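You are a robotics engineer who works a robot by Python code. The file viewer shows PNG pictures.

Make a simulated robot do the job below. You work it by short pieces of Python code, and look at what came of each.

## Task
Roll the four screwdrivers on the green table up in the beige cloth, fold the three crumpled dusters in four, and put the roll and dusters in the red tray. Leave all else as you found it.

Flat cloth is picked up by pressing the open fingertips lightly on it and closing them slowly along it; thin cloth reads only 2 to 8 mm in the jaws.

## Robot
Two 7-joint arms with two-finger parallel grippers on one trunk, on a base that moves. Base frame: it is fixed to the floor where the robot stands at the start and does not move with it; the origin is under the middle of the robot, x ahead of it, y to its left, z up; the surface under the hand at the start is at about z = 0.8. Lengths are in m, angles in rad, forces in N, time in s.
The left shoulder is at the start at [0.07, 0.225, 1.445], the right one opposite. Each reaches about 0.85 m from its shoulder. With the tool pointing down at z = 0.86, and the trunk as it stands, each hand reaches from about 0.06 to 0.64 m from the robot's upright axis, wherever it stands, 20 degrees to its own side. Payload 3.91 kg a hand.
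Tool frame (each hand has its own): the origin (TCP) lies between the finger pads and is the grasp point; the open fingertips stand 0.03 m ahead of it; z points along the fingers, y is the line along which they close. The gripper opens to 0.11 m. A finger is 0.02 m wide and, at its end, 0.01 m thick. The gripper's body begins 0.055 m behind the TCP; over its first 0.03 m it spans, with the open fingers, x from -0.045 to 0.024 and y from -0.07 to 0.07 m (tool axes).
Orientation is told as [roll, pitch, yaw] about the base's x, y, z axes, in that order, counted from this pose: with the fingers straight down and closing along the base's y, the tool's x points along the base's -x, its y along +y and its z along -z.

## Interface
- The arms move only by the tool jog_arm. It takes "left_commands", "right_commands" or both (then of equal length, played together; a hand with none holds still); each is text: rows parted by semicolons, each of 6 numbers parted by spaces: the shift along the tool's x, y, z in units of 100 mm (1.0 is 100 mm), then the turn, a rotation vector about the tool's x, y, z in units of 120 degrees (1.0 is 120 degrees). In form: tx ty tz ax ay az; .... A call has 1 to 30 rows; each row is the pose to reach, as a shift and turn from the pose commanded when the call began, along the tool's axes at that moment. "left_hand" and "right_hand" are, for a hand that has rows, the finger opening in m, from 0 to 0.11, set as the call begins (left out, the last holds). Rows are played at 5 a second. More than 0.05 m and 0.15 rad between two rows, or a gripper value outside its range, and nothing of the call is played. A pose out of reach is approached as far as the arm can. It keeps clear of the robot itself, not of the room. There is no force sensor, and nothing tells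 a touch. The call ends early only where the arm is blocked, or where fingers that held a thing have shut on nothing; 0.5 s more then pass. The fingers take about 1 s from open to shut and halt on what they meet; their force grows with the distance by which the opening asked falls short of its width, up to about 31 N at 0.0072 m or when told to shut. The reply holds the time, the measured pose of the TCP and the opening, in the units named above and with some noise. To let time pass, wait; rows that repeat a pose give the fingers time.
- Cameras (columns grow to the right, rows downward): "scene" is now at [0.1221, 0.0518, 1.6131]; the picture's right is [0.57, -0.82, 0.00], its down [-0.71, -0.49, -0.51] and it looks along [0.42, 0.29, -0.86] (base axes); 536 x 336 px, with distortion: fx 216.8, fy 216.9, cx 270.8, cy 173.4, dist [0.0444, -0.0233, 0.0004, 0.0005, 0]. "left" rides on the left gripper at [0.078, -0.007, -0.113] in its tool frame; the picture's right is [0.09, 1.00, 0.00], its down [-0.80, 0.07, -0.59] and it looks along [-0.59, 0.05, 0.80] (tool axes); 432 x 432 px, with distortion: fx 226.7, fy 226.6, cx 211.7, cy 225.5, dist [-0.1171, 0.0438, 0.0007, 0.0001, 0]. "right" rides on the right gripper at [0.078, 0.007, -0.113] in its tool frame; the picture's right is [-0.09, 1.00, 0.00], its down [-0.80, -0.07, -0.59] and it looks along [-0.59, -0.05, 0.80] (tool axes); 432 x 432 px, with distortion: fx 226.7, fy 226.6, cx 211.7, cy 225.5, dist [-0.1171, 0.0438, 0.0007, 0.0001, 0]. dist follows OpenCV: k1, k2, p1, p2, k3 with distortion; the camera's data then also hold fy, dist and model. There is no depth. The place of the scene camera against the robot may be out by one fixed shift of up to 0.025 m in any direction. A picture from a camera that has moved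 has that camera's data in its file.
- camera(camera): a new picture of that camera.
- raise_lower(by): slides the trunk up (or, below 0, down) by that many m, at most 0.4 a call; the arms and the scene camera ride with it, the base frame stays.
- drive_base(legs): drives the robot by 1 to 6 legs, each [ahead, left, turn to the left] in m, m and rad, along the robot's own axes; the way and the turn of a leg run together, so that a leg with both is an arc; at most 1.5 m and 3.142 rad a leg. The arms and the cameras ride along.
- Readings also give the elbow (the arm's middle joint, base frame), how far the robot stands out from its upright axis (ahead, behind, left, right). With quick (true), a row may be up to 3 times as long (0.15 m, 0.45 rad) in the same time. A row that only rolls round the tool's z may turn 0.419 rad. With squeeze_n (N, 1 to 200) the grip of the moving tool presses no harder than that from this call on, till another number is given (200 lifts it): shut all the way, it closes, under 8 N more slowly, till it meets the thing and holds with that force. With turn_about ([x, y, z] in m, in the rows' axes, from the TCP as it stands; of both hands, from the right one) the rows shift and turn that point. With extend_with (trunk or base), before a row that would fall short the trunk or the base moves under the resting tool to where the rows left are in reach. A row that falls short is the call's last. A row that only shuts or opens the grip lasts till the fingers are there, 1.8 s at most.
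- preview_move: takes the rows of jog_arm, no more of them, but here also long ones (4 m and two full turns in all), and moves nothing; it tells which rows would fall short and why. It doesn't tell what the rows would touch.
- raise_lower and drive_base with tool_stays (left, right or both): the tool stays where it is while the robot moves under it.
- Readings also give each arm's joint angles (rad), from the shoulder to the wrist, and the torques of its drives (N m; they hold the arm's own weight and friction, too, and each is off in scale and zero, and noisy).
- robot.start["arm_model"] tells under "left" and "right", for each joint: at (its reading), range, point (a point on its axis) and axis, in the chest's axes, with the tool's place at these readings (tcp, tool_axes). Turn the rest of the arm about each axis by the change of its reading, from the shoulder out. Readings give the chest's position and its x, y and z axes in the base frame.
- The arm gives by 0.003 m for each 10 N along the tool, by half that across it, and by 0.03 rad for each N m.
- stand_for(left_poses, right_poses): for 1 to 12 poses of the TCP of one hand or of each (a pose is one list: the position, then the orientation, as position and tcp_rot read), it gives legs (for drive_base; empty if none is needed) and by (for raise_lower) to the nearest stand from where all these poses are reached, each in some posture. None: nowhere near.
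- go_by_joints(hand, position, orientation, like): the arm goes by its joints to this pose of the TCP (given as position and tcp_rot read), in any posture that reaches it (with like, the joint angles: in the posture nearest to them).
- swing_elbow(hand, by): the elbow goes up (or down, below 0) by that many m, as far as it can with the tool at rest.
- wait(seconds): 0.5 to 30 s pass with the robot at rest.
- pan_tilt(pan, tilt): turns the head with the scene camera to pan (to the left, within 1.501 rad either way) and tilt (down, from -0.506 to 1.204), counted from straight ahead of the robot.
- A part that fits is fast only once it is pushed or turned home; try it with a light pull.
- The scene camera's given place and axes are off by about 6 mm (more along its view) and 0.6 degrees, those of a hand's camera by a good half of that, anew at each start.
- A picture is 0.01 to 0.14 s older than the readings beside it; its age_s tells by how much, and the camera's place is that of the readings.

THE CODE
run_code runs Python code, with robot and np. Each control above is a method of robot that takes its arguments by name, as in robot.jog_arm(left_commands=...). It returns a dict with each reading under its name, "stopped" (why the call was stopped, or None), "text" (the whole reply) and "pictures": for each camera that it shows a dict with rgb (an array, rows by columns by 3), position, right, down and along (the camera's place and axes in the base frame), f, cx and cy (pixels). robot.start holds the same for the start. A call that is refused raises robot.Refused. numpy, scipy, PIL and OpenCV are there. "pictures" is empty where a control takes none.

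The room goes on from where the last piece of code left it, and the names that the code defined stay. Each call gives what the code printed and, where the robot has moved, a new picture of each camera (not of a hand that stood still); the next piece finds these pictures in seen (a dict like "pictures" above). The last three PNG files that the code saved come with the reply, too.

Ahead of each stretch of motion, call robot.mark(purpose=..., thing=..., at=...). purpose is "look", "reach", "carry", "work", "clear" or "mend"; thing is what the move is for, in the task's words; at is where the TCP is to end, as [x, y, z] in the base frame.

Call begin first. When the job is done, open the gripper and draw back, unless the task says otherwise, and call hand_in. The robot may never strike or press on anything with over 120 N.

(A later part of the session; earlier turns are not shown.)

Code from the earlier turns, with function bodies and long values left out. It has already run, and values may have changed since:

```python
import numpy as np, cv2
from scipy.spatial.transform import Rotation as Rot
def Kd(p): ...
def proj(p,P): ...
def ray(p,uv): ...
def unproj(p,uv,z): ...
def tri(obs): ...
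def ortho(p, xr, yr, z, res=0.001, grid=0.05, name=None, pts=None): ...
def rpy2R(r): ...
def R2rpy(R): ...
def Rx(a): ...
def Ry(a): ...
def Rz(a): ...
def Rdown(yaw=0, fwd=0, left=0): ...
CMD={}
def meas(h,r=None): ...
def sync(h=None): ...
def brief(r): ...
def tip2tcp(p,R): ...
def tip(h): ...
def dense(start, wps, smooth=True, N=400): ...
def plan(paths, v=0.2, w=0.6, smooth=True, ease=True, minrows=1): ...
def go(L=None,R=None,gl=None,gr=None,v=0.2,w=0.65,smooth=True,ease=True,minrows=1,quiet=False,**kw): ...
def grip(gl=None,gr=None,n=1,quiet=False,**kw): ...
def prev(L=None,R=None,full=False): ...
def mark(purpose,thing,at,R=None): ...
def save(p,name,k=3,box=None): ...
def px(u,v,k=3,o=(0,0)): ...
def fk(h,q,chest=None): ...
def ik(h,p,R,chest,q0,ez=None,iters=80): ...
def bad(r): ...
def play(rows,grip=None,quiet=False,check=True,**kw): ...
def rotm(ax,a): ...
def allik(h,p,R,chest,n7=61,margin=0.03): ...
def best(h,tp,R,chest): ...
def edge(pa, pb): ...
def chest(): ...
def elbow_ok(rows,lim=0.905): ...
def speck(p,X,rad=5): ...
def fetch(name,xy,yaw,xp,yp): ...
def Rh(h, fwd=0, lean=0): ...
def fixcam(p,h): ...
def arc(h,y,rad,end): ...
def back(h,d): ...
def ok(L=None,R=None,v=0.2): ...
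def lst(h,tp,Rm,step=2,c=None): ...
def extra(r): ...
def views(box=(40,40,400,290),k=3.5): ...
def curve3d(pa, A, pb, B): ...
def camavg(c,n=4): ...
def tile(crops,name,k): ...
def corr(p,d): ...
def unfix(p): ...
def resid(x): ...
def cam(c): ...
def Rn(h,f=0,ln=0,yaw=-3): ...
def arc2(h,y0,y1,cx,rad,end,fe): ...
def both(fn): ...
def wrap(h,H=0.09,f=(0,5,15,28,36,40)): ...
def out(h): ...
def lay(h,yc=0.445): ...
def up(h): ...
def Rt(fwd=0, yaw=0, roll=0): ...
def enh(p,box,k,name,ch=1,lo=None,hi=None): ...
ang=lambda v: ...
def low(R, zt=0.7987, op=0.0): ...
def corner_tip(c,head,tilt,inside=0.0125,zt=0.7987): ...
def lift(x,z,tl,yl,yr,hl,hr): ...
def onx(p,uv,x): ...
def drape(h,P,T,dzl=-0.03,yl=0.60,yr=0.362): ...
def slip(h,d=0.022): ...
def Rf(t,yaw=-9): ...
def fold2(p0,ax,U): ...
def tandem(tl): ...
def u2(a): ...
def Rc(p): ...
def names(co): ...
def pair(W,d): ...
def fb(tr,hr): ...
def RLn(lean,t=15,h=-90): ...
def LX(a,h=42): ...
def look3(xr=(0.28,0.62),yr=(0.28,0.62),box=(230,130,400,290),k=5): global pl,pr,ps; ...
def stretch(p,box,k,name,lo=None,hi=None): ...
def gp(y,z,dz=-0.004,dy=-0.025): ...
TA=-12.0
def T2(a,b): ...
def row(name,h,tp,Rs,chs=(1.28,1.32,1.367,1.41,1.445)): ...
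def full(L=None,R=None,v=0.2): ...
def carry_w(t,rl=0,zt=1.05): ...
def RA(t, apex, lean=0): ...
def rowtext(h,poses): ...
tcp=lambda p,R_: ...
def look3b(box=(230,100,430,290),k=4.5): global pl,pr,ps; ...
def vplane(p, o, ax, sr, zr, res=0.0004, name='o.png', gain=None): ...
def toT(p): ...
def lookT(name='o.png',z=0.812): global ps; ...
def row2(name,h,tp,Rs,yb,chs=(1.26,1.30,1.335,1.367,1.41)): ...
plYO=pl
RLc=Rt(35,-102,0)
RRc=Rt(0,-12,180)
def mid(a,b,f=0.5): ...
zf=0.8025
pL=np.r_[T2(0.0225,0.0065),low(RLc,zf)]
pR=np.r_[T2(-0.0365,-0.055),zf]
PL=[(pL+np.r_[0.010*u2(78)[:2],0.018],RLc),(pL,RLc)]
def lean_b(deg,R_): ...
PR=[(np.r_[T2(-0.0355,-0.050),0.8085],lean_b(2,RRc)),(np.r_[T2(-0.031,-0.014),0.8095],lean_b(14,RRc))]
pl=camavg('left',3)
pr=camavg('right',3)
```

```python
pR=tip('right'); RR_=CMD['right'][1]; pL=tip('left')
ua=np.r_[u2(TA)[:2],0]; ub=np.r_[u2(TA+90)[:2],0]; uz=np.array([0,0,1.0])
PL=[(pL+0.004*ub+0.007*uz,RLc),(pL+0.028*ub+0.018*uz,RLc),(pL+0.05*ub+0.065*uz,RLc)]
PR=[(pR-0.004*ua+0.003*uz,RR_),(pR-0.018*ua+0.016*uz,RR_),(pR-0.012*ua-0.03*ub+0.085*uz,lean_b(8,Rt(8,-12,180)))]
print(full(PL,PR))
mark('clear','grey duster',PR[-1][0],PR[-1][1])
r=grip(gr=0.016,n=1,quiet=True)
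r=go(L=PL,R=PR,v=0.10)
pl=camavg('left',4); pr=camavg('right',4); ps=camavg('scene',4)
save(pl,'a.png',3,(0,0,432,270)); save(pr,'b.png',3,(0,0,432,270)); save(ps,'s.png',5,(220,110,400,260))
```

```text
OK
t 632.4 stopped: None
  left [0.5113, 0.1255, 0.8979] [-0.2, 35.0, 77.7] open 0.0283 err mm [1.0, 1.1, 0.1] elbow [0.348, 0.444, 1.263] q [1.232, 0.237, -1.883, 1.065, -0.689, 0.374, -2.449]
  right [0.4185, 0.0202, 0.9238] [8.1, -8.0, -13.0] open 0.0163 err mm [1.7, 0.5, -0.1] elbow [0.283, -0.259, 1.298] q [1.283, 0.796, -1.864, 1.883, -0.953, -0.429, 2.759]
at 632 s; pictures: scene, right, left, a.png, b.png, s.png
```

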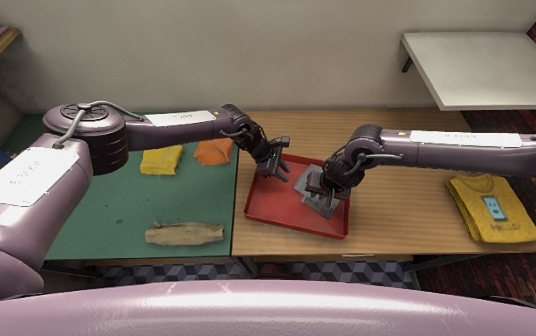

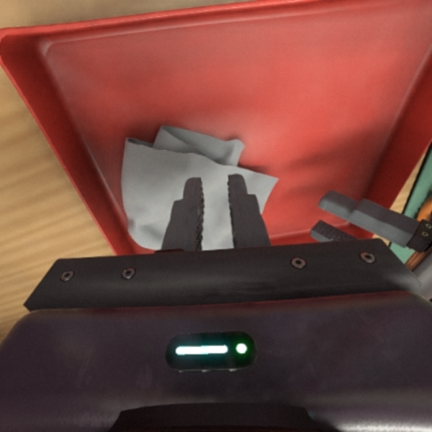

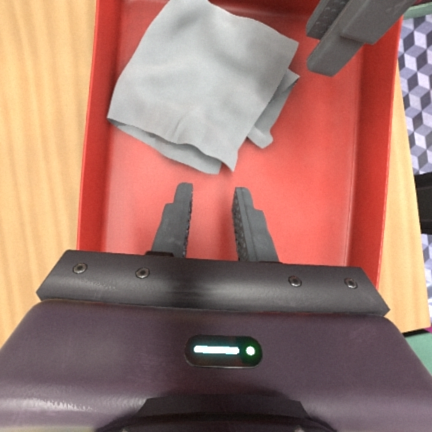

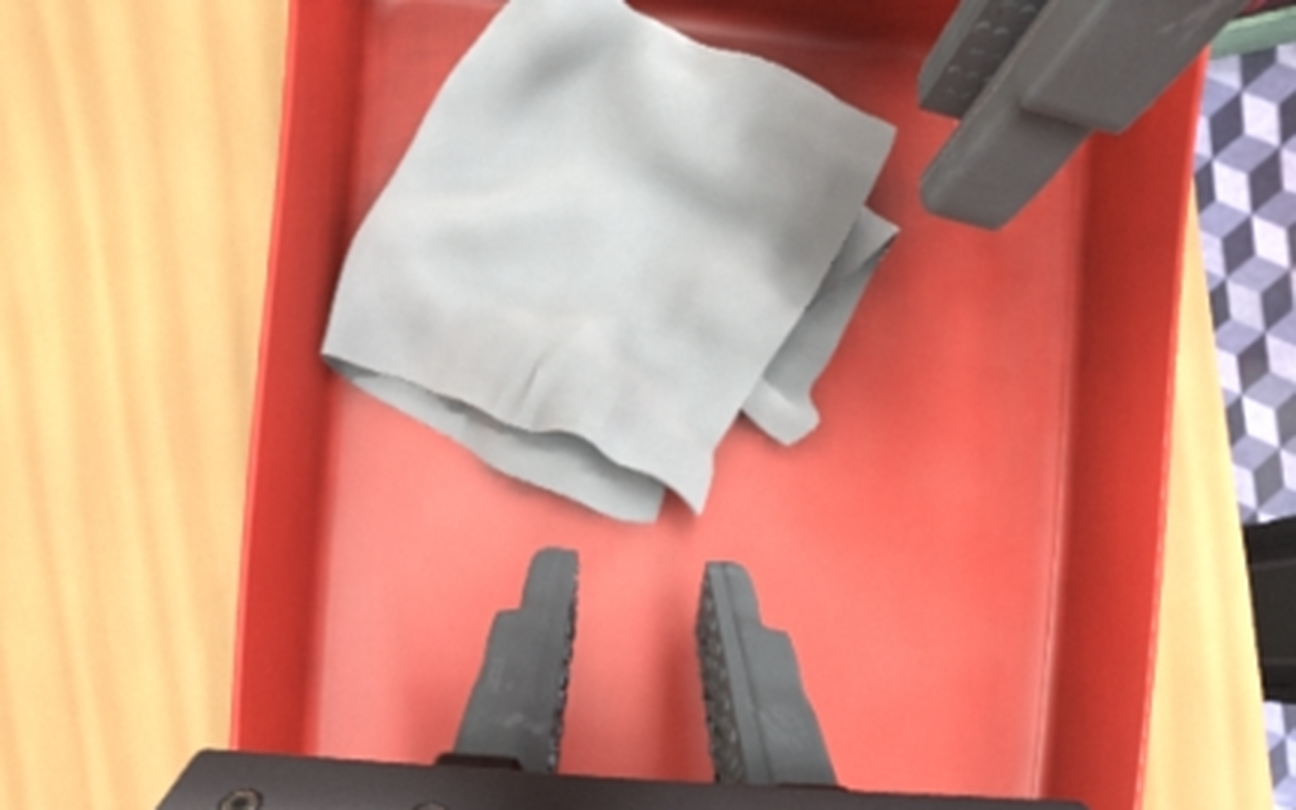

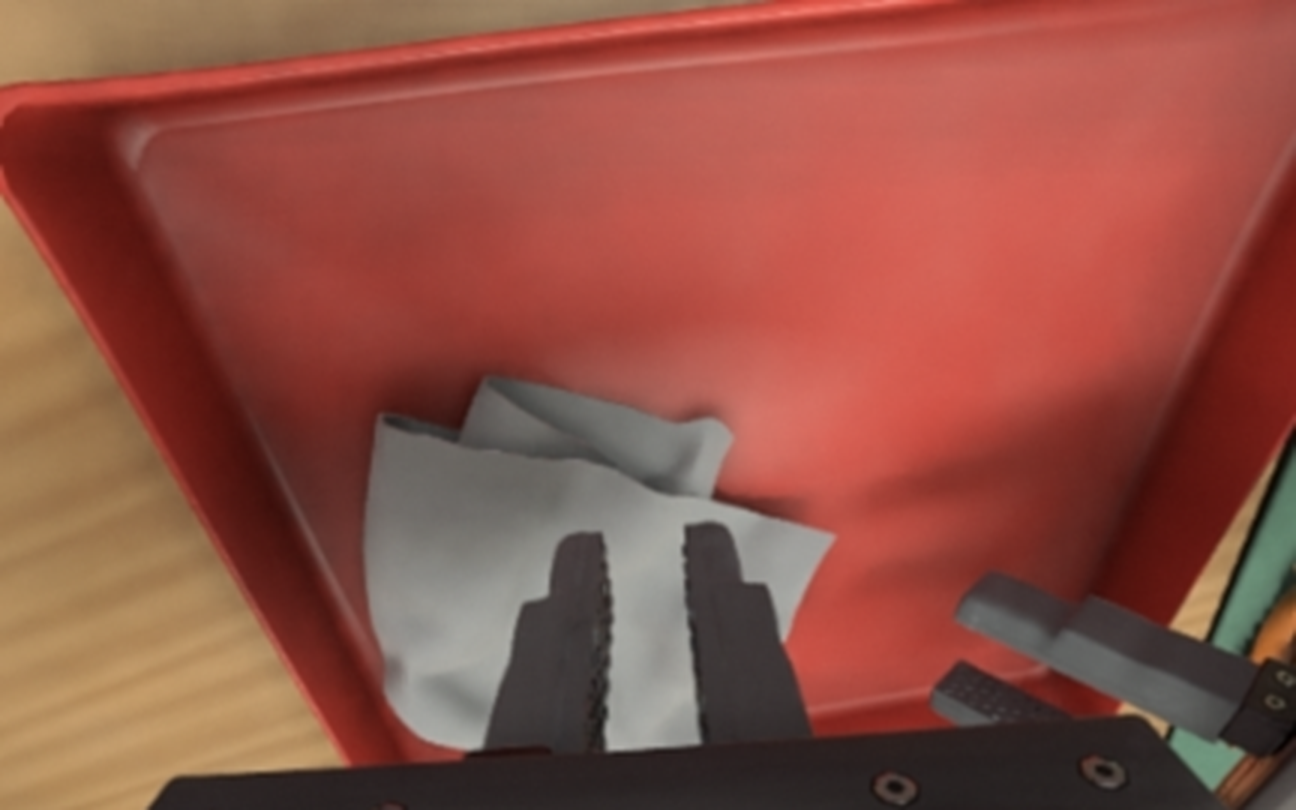

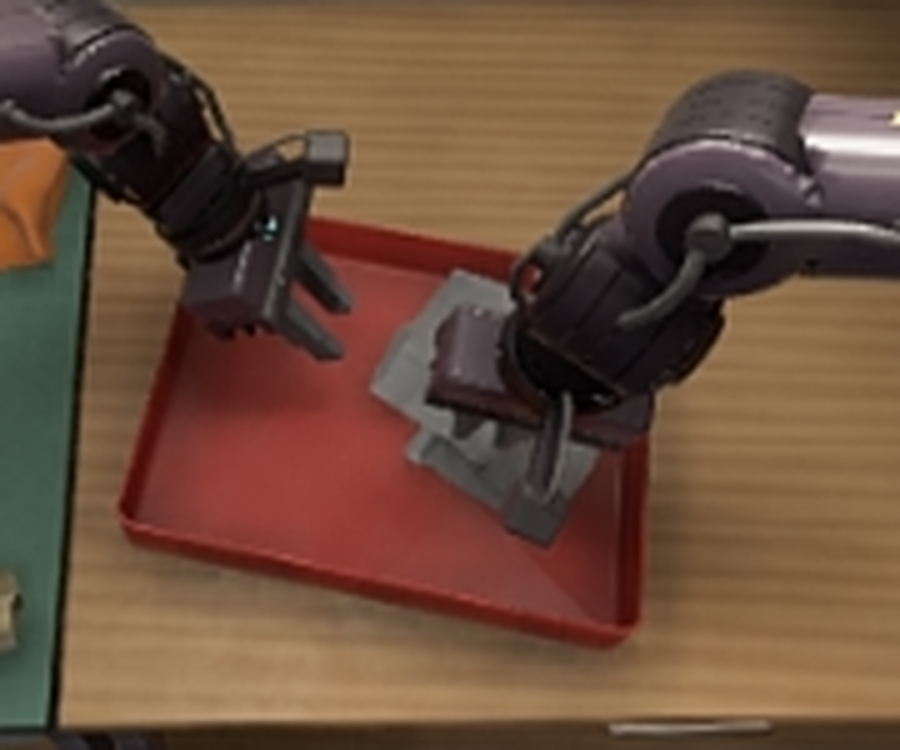

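```python
G={}
for nm,a,b in [('c2',(788,445),(733,438)),('c4',(698,516),(836,536)),('ispine',(899,231),(487,378)),('ospine',(896,129),(381,414))]:
    X,e=tri([(pl,px(*a)),(pr,px(*b))]); G[nm]=X; print(nm,np.round(X,4),toT(X),e)
G['c3']=unproj(pl,px(655,521),0.806)[0]; G['FL']=unproj(pl,px(322,353),0.815)[0]
for k in ('c3','FL'): print(k,toT(G[k]))
d=lambda a,b: round(float(np.linalg.norm(G[a]-G[b])),3)
print('c2-c3',d('c2','c3'),'c2-c4',d('c2','c4'),'c3-c4',d('c3','c4'),'| c2-isp',d('c2','ispine'),'c3-isp',d('c3','ispine'),'c4-osp',d('c4','ospine'),'| c4-FL',d('c4','FL'),'c3-FL',d('c3','FL'))
ortho(pl,(0.36,0.62),(-0.12,0.14),0.815,0.0003,0.05,'o.png')
```

```text
c2 [0.4453 0.0614 0.8094] [-0.028 -0.001] [np.float64(0.001), np.float64(0.001)]
c4 [0.4827 0.0857 0.8301] [0.004 0.03 ] [np.float64(0.0011), np.float64(0.0011)]
ispine [ 0.3969 -0.0059  0.8162] [-0.061 -0.077] [np.float64(0.0017), np.float64(0.0017)]
ospine [ 0.3943 -0.0386  0.8201] [-0.057 -0.11 ] [np.float64(0.0022), np.float64(0.0022)]
c3 [0.016 0.027]
FL [ 0.129 -0.02 ]
c2-c3 0.052 c2-c4 0.049 c3-c4 0.027 | c2-isp 0.083 c3-isp 0.13 c4-osp 0.153 | c4-FL 0.136 c3-FL 0.123
at 632 s; pictures: o.png
```

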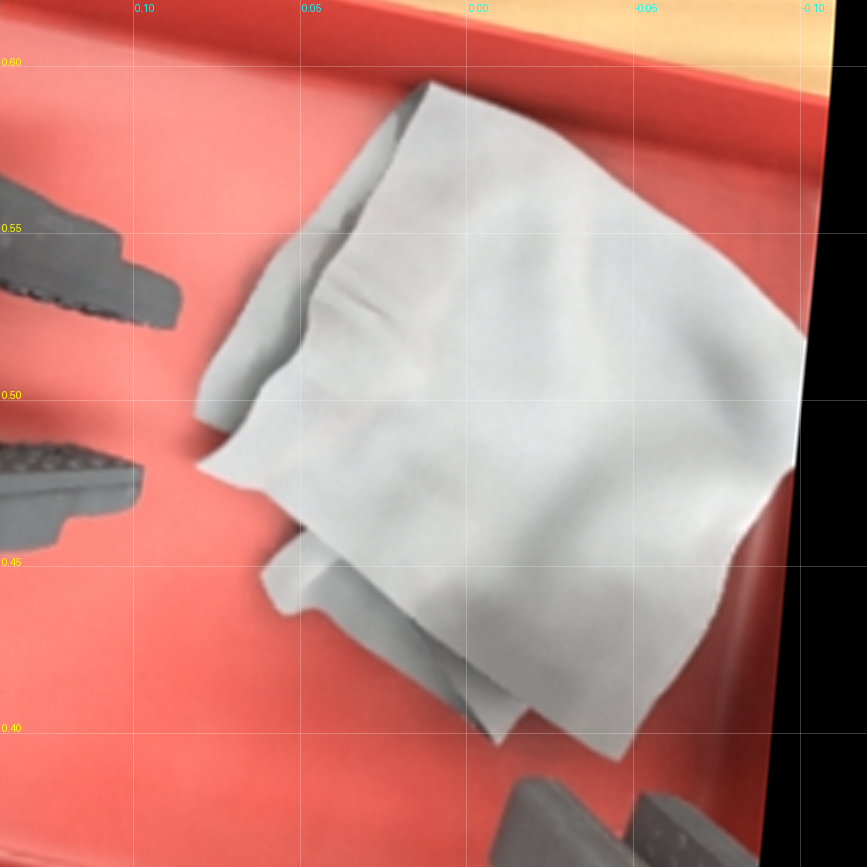

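```python
ps=camavg('scene',8)
save(plYO,'a.png',3,(0,0,432,200)); save(ps,'b.png',10,(130,120,245,185))
ortho(plYO,(0.53,0.79),(0.29,0.72),0.812,0.0004,0.05,'o.png')
```

```text
at 632 s; pictures: a.png, b.png, o.png
```

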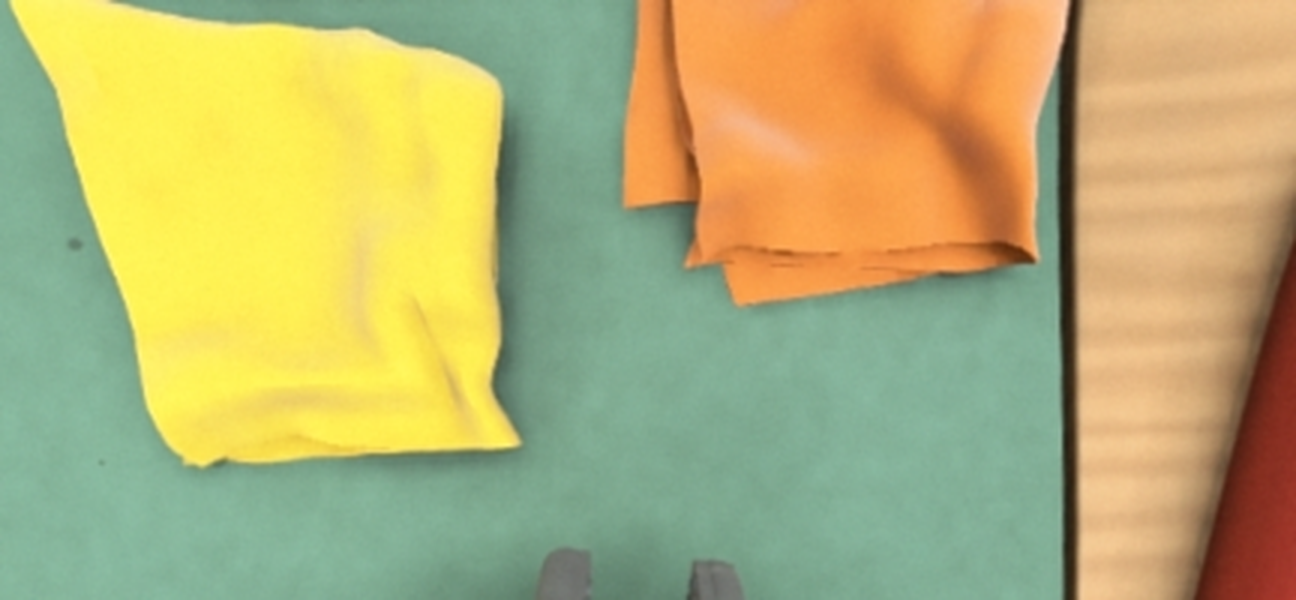

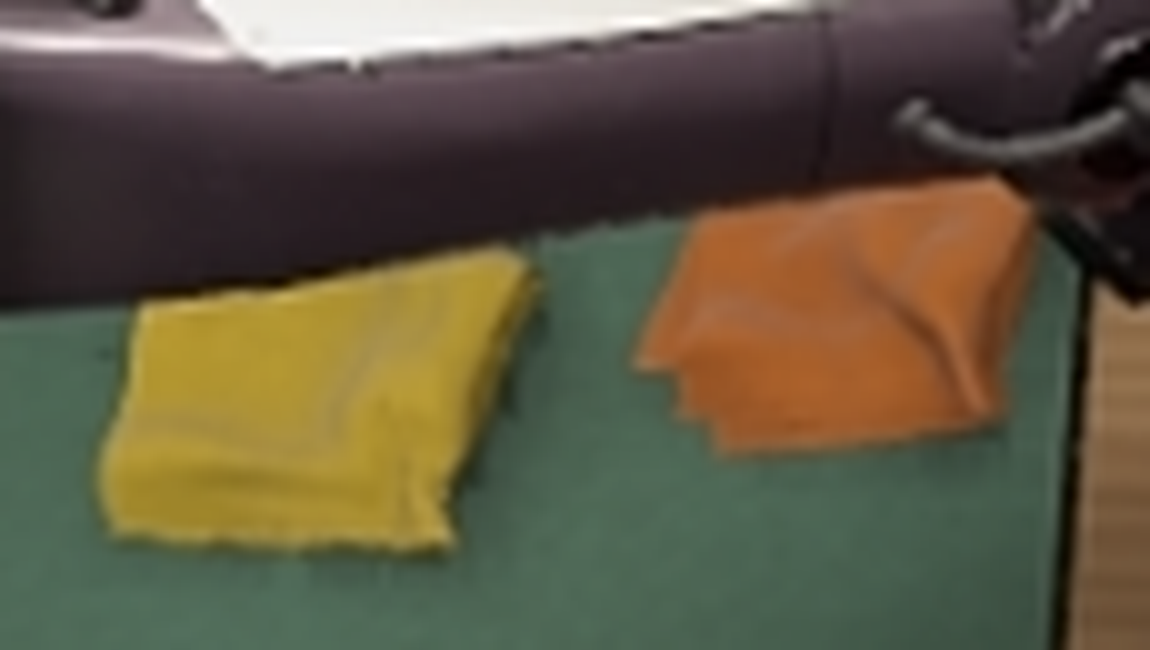

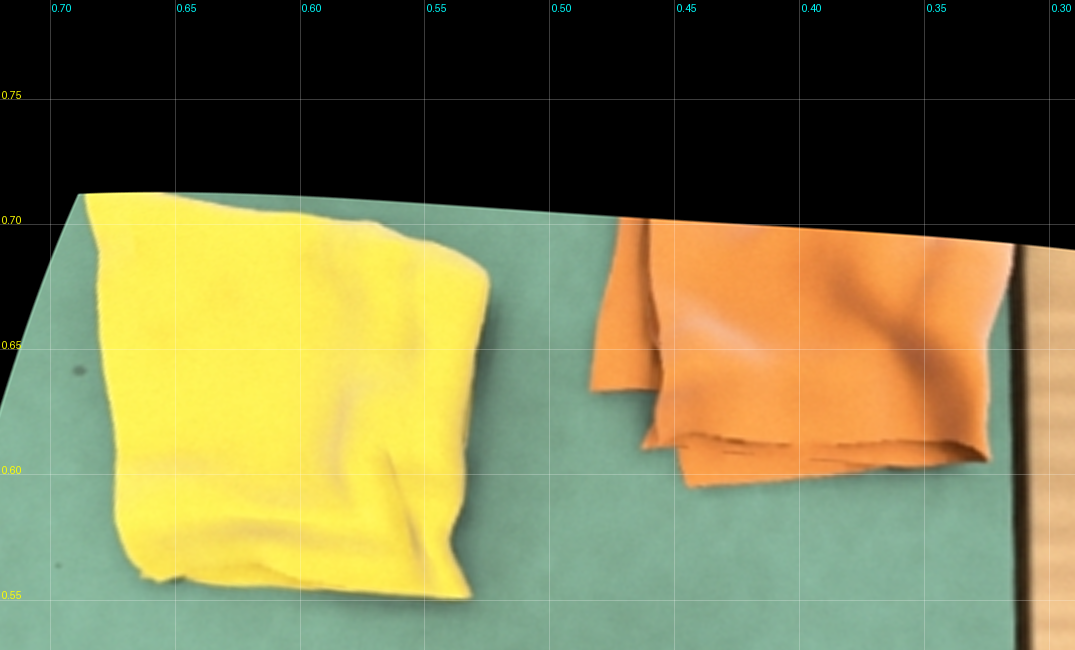

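```python
RO=Rt(28,0,0); ROp=Rt(28,-14,0)
PO=np.array([0.678,0.347,low(RO,0.8015)])
RW=(np.array([0.42,-0.13,0.93]),Rx(18)@Rn('right',-1,0,0))
def slotpath(bend,a=0.04,zend=0.826,Lh=0.145,Rp_=None,zb=0.805):
    Rp_=ROp if Rp_ is None else Rp_
    b0=bend+Lh+0.012
    return [(np.r_[T2(a,b0),zb+Lh+0.02],Rp_),(np.r_[T2(a,b0-0.022),zb+Lh-0.005],Rp_),(np.r_[T2(a,b0-0.075),zb+Lh*0.70],Rp_),(np.r_[T2(a,b0-0.125),zb+Lh*0.36],Rp_),(np.r_[T2(a,bend),zend],Rp_)]
wl=[(np.array([0.60,0.25,0.92]),mid(RLc,RO,0.6)),(PO+[-0.01,0,0.06],RO),(PO,RO),(PO+[0,0.025,0.06],RO),(np.array([0.64,0.36,1.0]),RO),(np.array([0.58,0.27,1.025]),mid(RO,ROp))]+slotpath(0.022)
print(full(wl,None)); print(full(None,[RW]))
```

```text
left hand would fall short: row 29, 30 (row 29: the arm would meet the other arm; short by 0.004 m and 0.0 rad; the last pose is in reach with the trunk moved by -0.1 m; with extend_with the robot looks for a place from which the rows are in reach) left [0.519 0.08  0.836]
OK
at 632 s; pictures: scene
```

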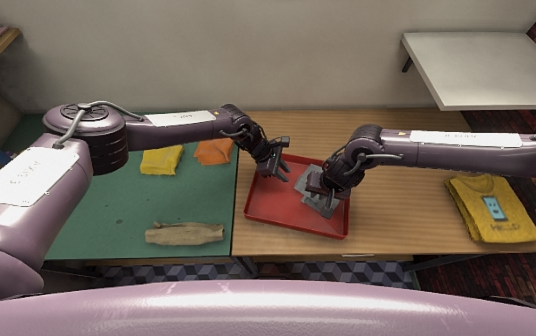

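```python
PL=[(np.array([0.575,0.22,0.925]),mid(RLc,RO,0.5)),(PO+[-0.008,0,0.055],RO)]
PR=[(np.array([0.42,-0.05,0.92]),mid(CMD['right'][1],RW[1],0.5)),RW]
print(full(PL,PR))
mark('reach','orange duster',PL[-1][0],RO)
r=go(L=PL,R=PR,gl=0.046,v=0.22)
pl=camavg('left',4); pr=camavg('right',4); ps=camavg('scene',4)
save(pl,'a.png',3,(0,0,432,270)); save(pr,'b.png',3,(0,0,432,270)); ortho(ps,(0.28,0.68),(-0.17,0.29),0.815,0.0005,0.05,'o.png')
```

```text
OK
t 635.9 stopped: None
  left [0.6552, 0.3479, 0.8881] [-0.3, 27.9, -179.9] open 0.0462 err mm [-0.7, 0.9, 0.4] elbow [0.312, 0.512, 1.236] q [1.068, 0.476, -1.527, 1.025, -0.682, -0.473, -1.265]
  right [0.4213, -0.1387, 0.9577] [1.1, -18.1, 89.7] open 0.0163 err mm [0.8, 0.6, -0.8] elbow [0.198, -0.33, 1.357] q [1.562, 1.189, -2.089, 1.751, -0.902, 0.185, 0.546]
at 636 s; pictures: scene, right, left, a.png, b.png, o.png
```

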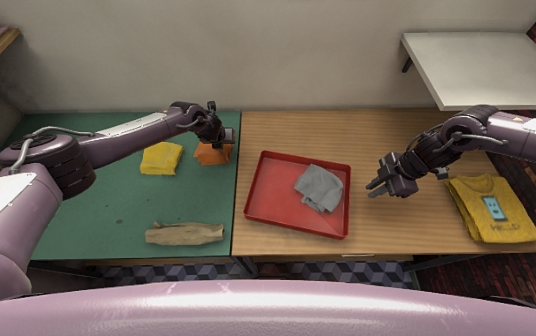

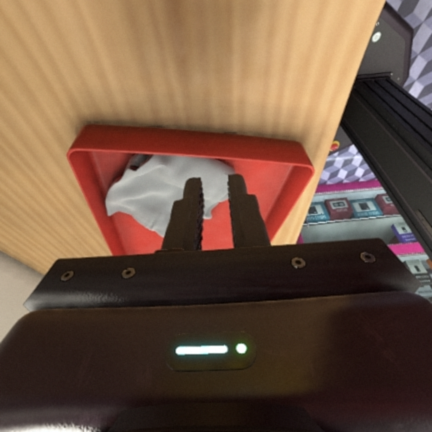

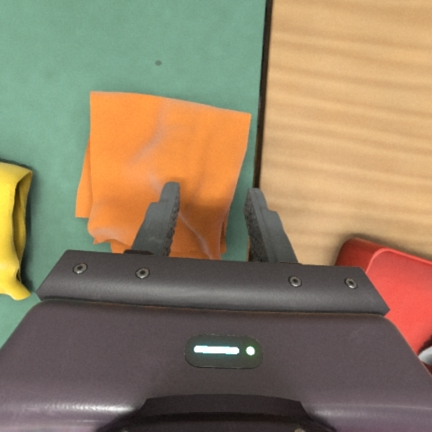

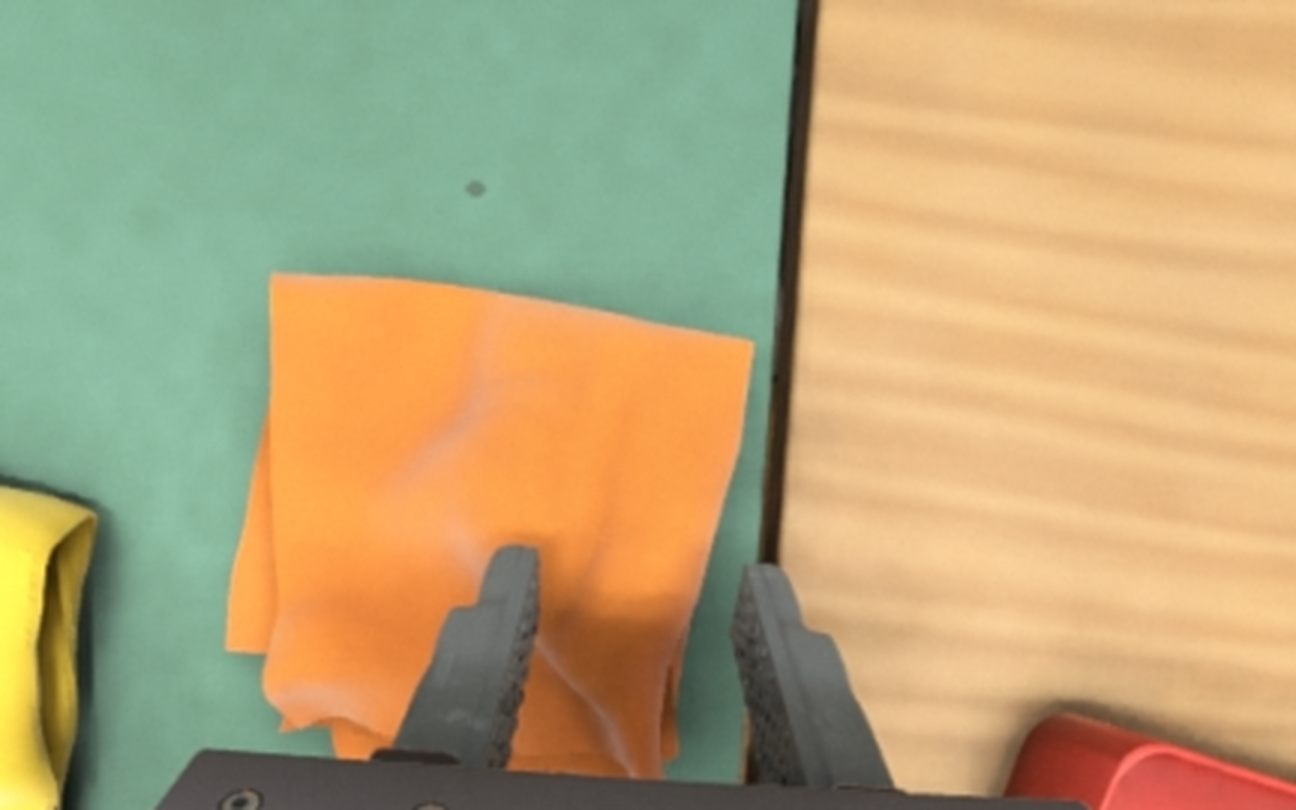

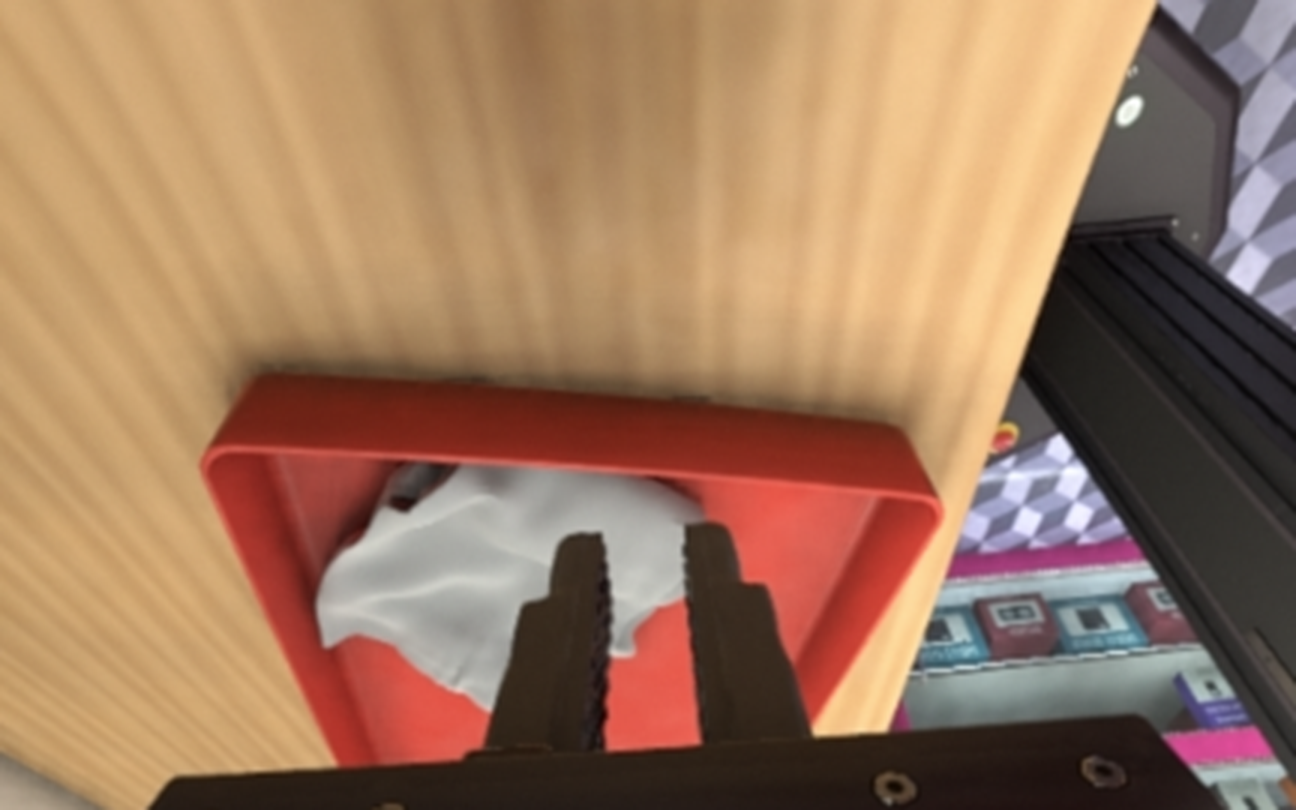

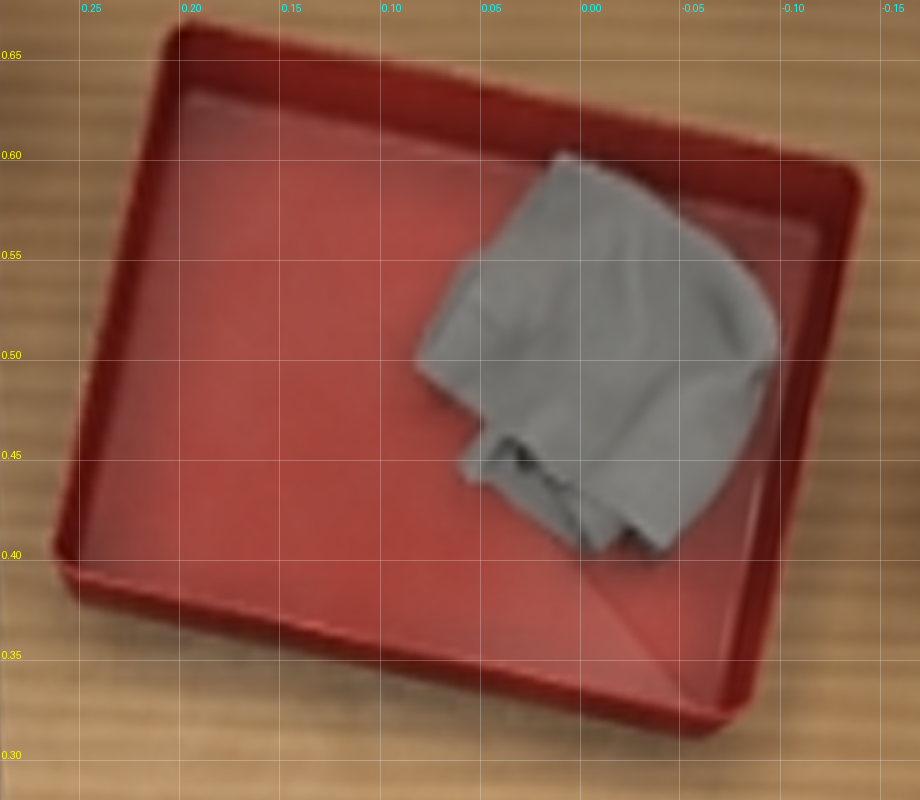

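```python
for nm,a in [('apex',(754,342)),('sp1',(738,450)),('sp2',(705,565)),('sp3',(684,650)),('sp4',(678,755)),('FL',(272,274)),('c1',(226,651)),('c3',(279,731)),('gap',(762,520))]:
    print(nm,[np.round(unproj(pl,px(*a),z)[0][:2],3) for z in (0.803,0.815,0.83)])
print(tri([(pl,px(226,651)),(plYO,px(624,208))]),tri([(pl,px(279,731)),(plYO,px(685,267))]))
stretch(pl,(60,80,270,265),5,'a.png',60,255)
```

```text
apex [array([0.75 , 0.316]), array([0.745, 0.318]), array([0.74 , 0.321])]
sp1 [array([0.715, 0.318]), array([0.713, 0.32 ]), array([0.71 , 0.322])]
sp2 [array([0.678, 0.325]), array([0.678, 0.327]), array([0.677, 0.329])]
sp3 [array([0.65, 0.33]), array([0.651, 0.331]), array([0.653, 0.333])]
sp4 [array([0.614, 0.328]), array([0.617, 0.33 ]), array([0.621, 0.332])]
FL [array([0.759, 0.469]), array([0.754, 0.463]), array([0.748, 0.455])]
c1 [array([0.638, 0.482]), array([0.64 , 0.475]), array([0.643, 0.466])]
c3 [array([0.612, 0.463]), array([0.616, 0.457]), array([0.62, 0.45])]
gap [array([0.694, 0.308]), array([0.693, 0.311]), array([0.691, 0.314])]
(array([0.63824345, 0.48306543, 0.80083649]), [np.float64(0.0004), np.float64(0.0004)]) (array([0.61307496, 0.46228656, 0.80521188]), [np.float64(0.0001), np.float64(0.0001)])
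at 636 s; pictures: a.png
```

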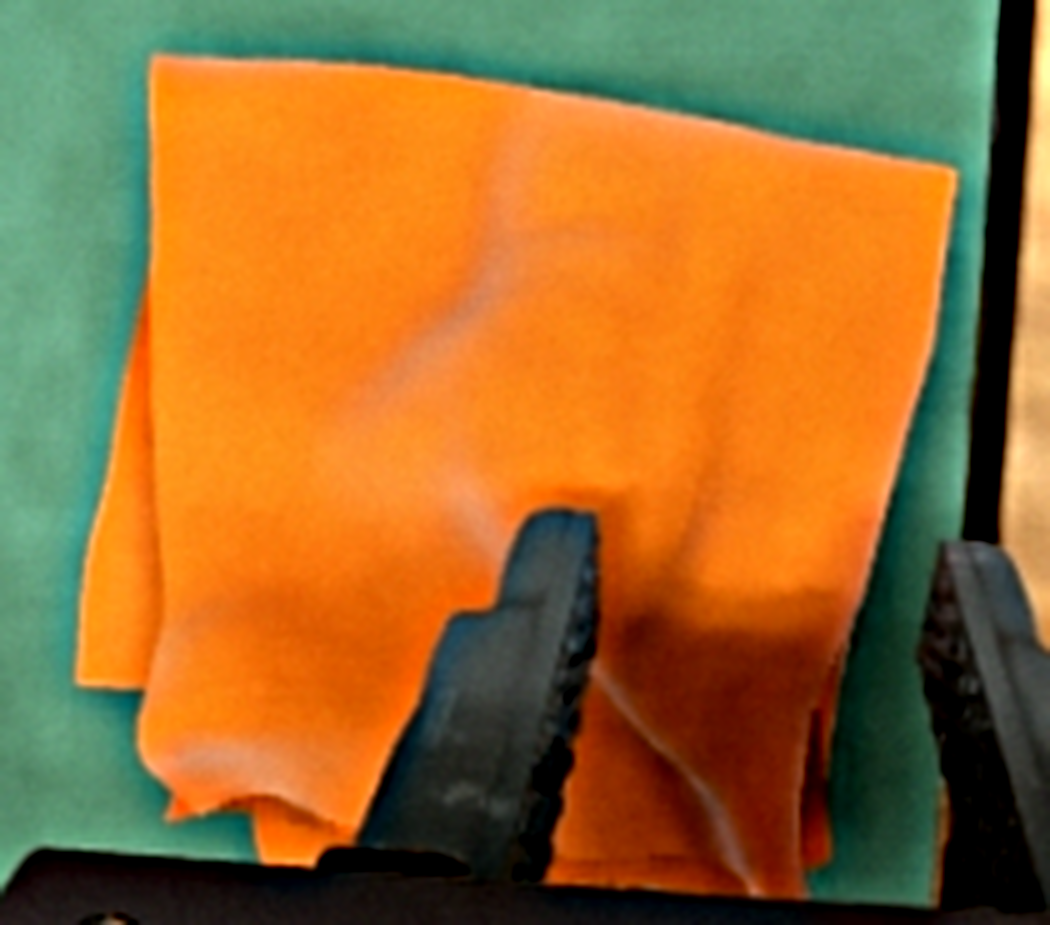

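```python
RO=Rt(28,-4,0); ROp=Rt(28,-11,0)
PO=np.array([0.686,0.3385,low(RO,0.8025)])
mark('reach','orange duster',PO,RO)
r=go(L=[(PO+[-0.003,0,0.025],RO),(PO,RO)],gl=0.039,v=0.07)
pl=camavg('left',3); save(pl,'a.png',3,(0,0,432,270))
```

```text
t 637.4 stopped: None
  left [0.6732, 0.3404, 0.8342] [-0.1, 28.0, 176.1] open 0.0393 err mm [1.2, 0.9, 0.5] elbow [0.3199, 0.458, 1.214] q [1.018, 0.29, -1.581, 0.67, -0.548, -0.291, -1.426]
  right [0.4214, -0.139, 0.9577] [1.1, -18.1, 89.6] open 0.0163 err mm [0.9, 0.3, -0.8] elbow [0.198, -0.33, 1.357] q [1.562, 1.189, -2.087, 1.752, -0.902, 0.185, 0.548]
at 637 s; pictures: scene, left, a.png
```

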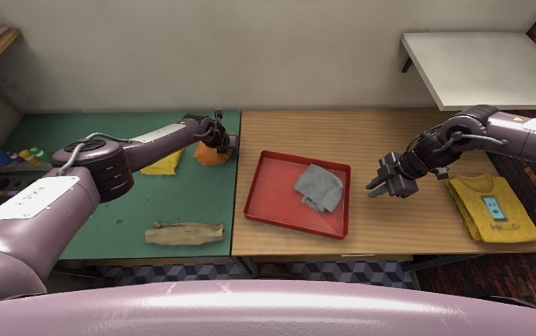

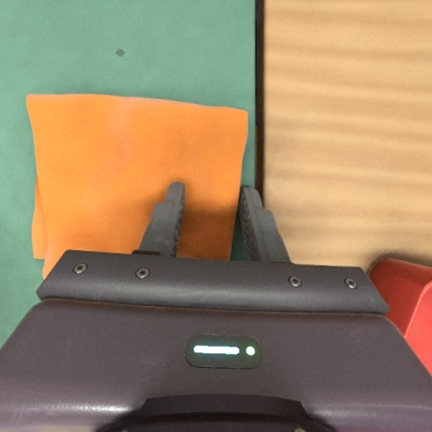

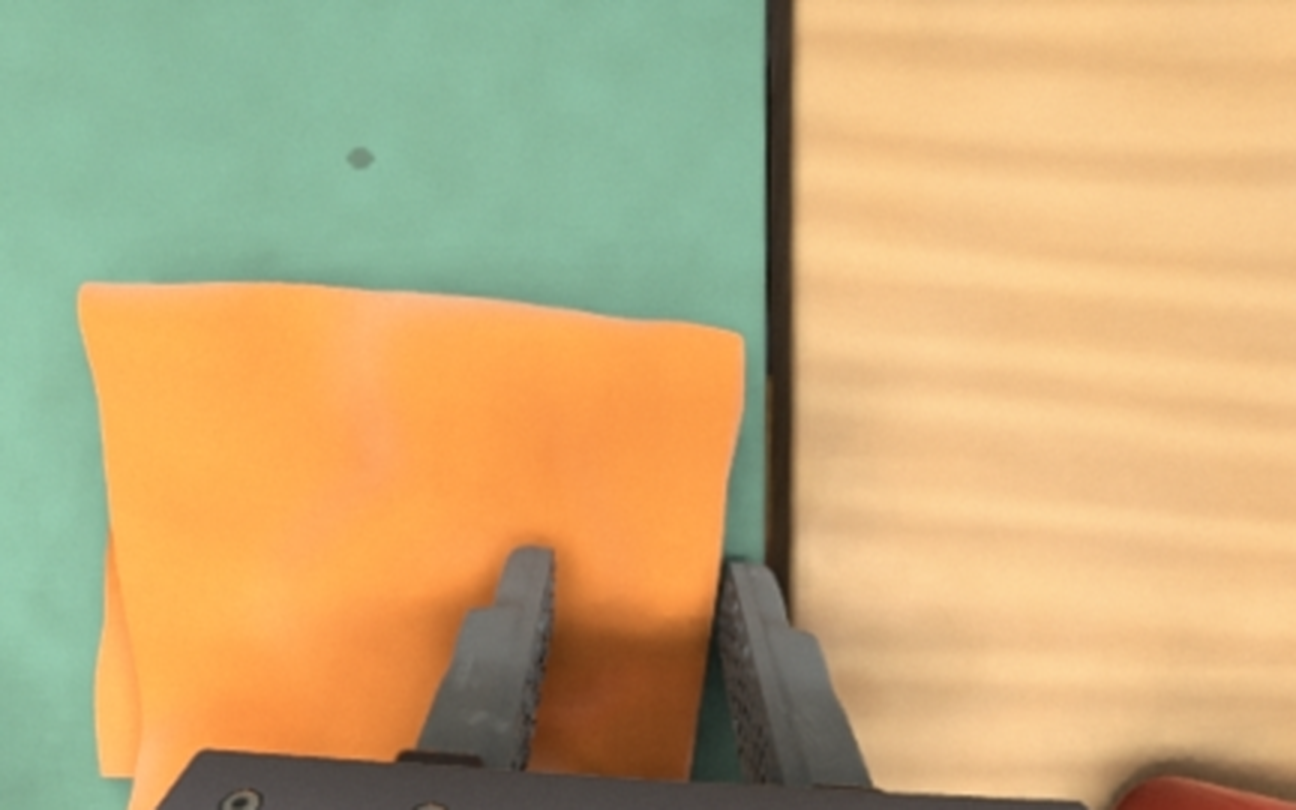

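```python
P1=PO+[0,0,-0.003]
r=go(L=[(P1,RO)],v=0.05,quiet=True); print(meas('left')[0]-CMD['left'][0])
sh=np.r_[u2(86)[:2],0]*0.015
rows=[(tcp(P1+sh*f,RO),RO) for f in (0.15,0.45,0.75,1.0)]
r=play({'left':rows},{'left':0.0},squeeze_n=22)
pl=camavg('left',3); save(pl,'a.png',3,(0,0,432,270))
```

```text
[0.00094984 0.00091754 0.00321686]
t 639.4 stopped: None
  left [0.6742, 0.3549, 0.8339] [-0.1, 28.3, 176.1] open 0.0133 err mm [1.2, 0.5, 3.2] elbow [0.318, 0.465, 1.214] q [1.016, 0.311, -1.585, 0.665, -0.536, -0.269, -1.438]
  right [0.4211, -0.1389, 0.9579] [1.1, -18.1, 89.7] open 0.0163 err mm [0.6, 0.4, -0.6] elbow [0.199, -0.329, 1.357] q [1.562, 1.187, -2.087, 1.749, -0.902, 0.185, 0.548]
at 639 s; pictures: scene, left, a.png
```

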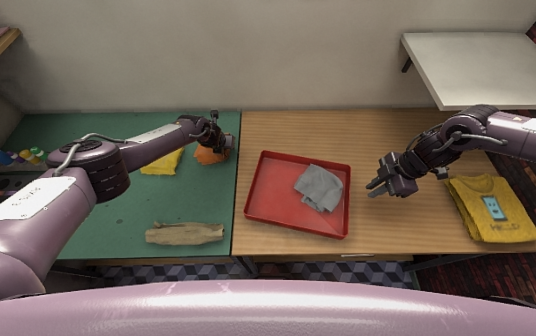

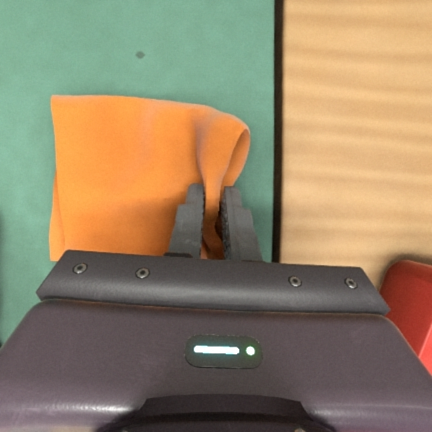

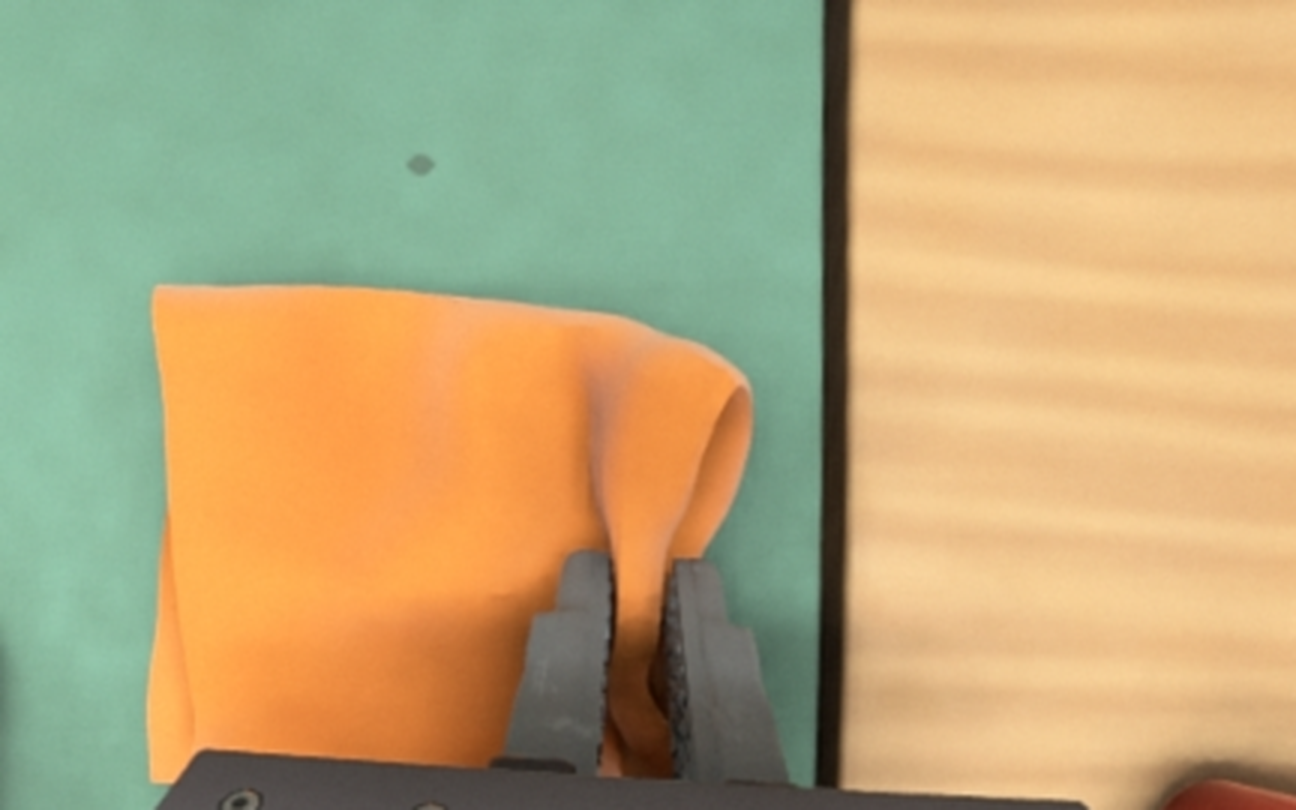

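```python
r=grip(gl=0.0,n=1,squeeze_n=24)
pl=camavg('left',3); stretch(pl,(130,80,300,265),5,'a.png',20,255)
ps=camavg('scene',5); save(ps,'s.png',10,(170,105,260,180))
```

```text
t 640.0 stopped: None
  left [0.6745, 0.355, 0.8339] [-0.3, 28.1, 176.0] open 0.0117 err mm [1.5, 0.6, 3.2] elbow [0.319, 0.463, 1.214] q [1.019, 0.304, -1.585, 0.654, -0.543, -0.267, -1.44]
  right [0.4209, -0.139, 0.958] [1.1, -18.1, 89.6] open 0.0163 err mm [0.4, 0.3, -0.5] elbow [0.198, -0.329, 1.357] q [1.562, 1.187, -2.087, 1.749, -0.902, 0.185, 0.548]
at 640 s; pictures: scene, a.png, s.png
```

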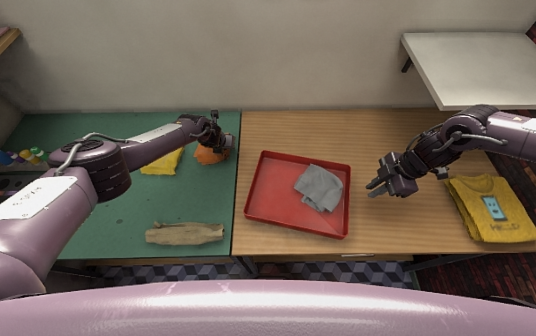

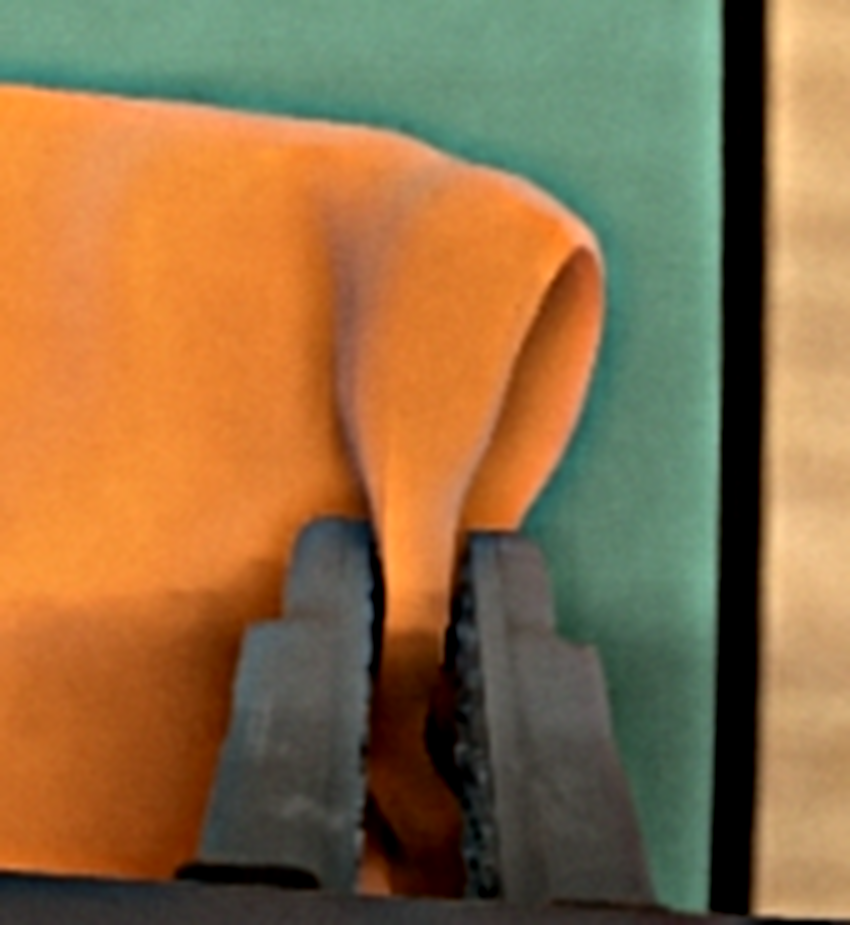

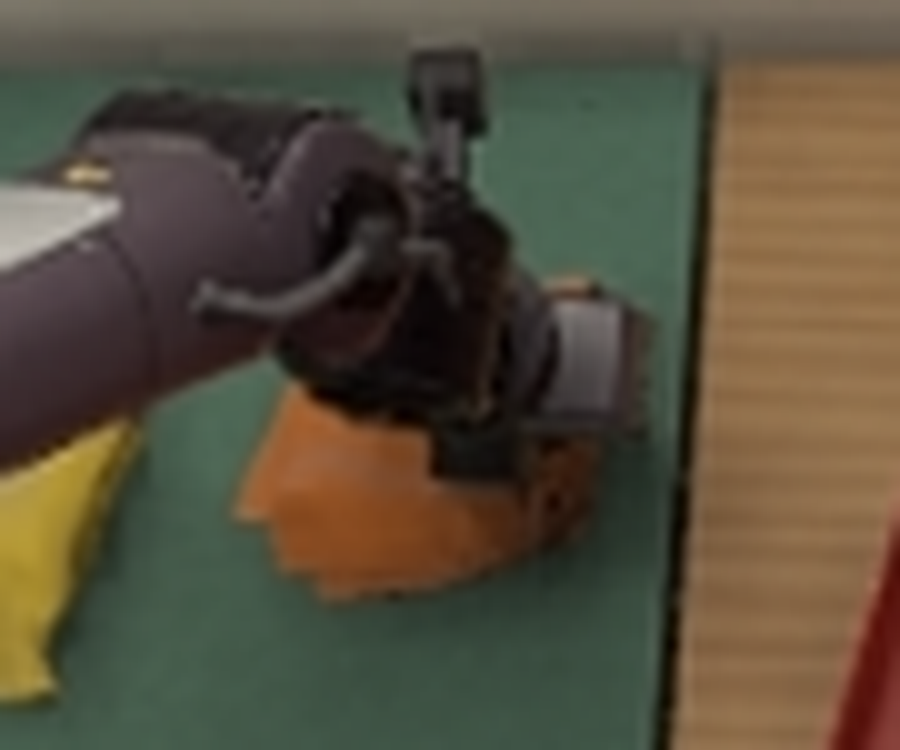

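```python
r=grip(gl=0.0,n=1,squeeze_n=200,quiet=True); print(r['left_opening'])
p=tip('left')
mark('carry','orange duster',p+[0,0.006,0.04],RO)
r=go(L=[(p+[0,0.001,0.008],RO),(p+[0,0.008,0.04],RO)],v=0.05)
pl=camavg('left',3); stretch(pl,(100,60,320,265),4,'a.png',20,255)
ps=camavg('scene',5); save(ps,'s.png',10,(170,105,260,180))
```

```text
0.0117
t 641.8 stopped: None
  left [0.6739, 0.3639, 0.8705] [-0.2, 27.8, 176.0] open 0.0115 err mm [0.9, 1.5, -0.2] elbow [0.318, 0.497, 1.232] q [1.068, 0.422, -1.56, 0.852, -0.623, -0.332, -1.393]
  right [0.4214, -0.1388, 0.958] [1.1, -18.1, 89.6] open 0.0163 err mm [0.9, 0.5, -0.5] elbow [0.198, -0.33, 1.357] q [1.562, 1.189, -2.087, 1.752, -0.902, 0.185, 0.548]
at 642 s; pictures: scene, left, a.png, s.png
```

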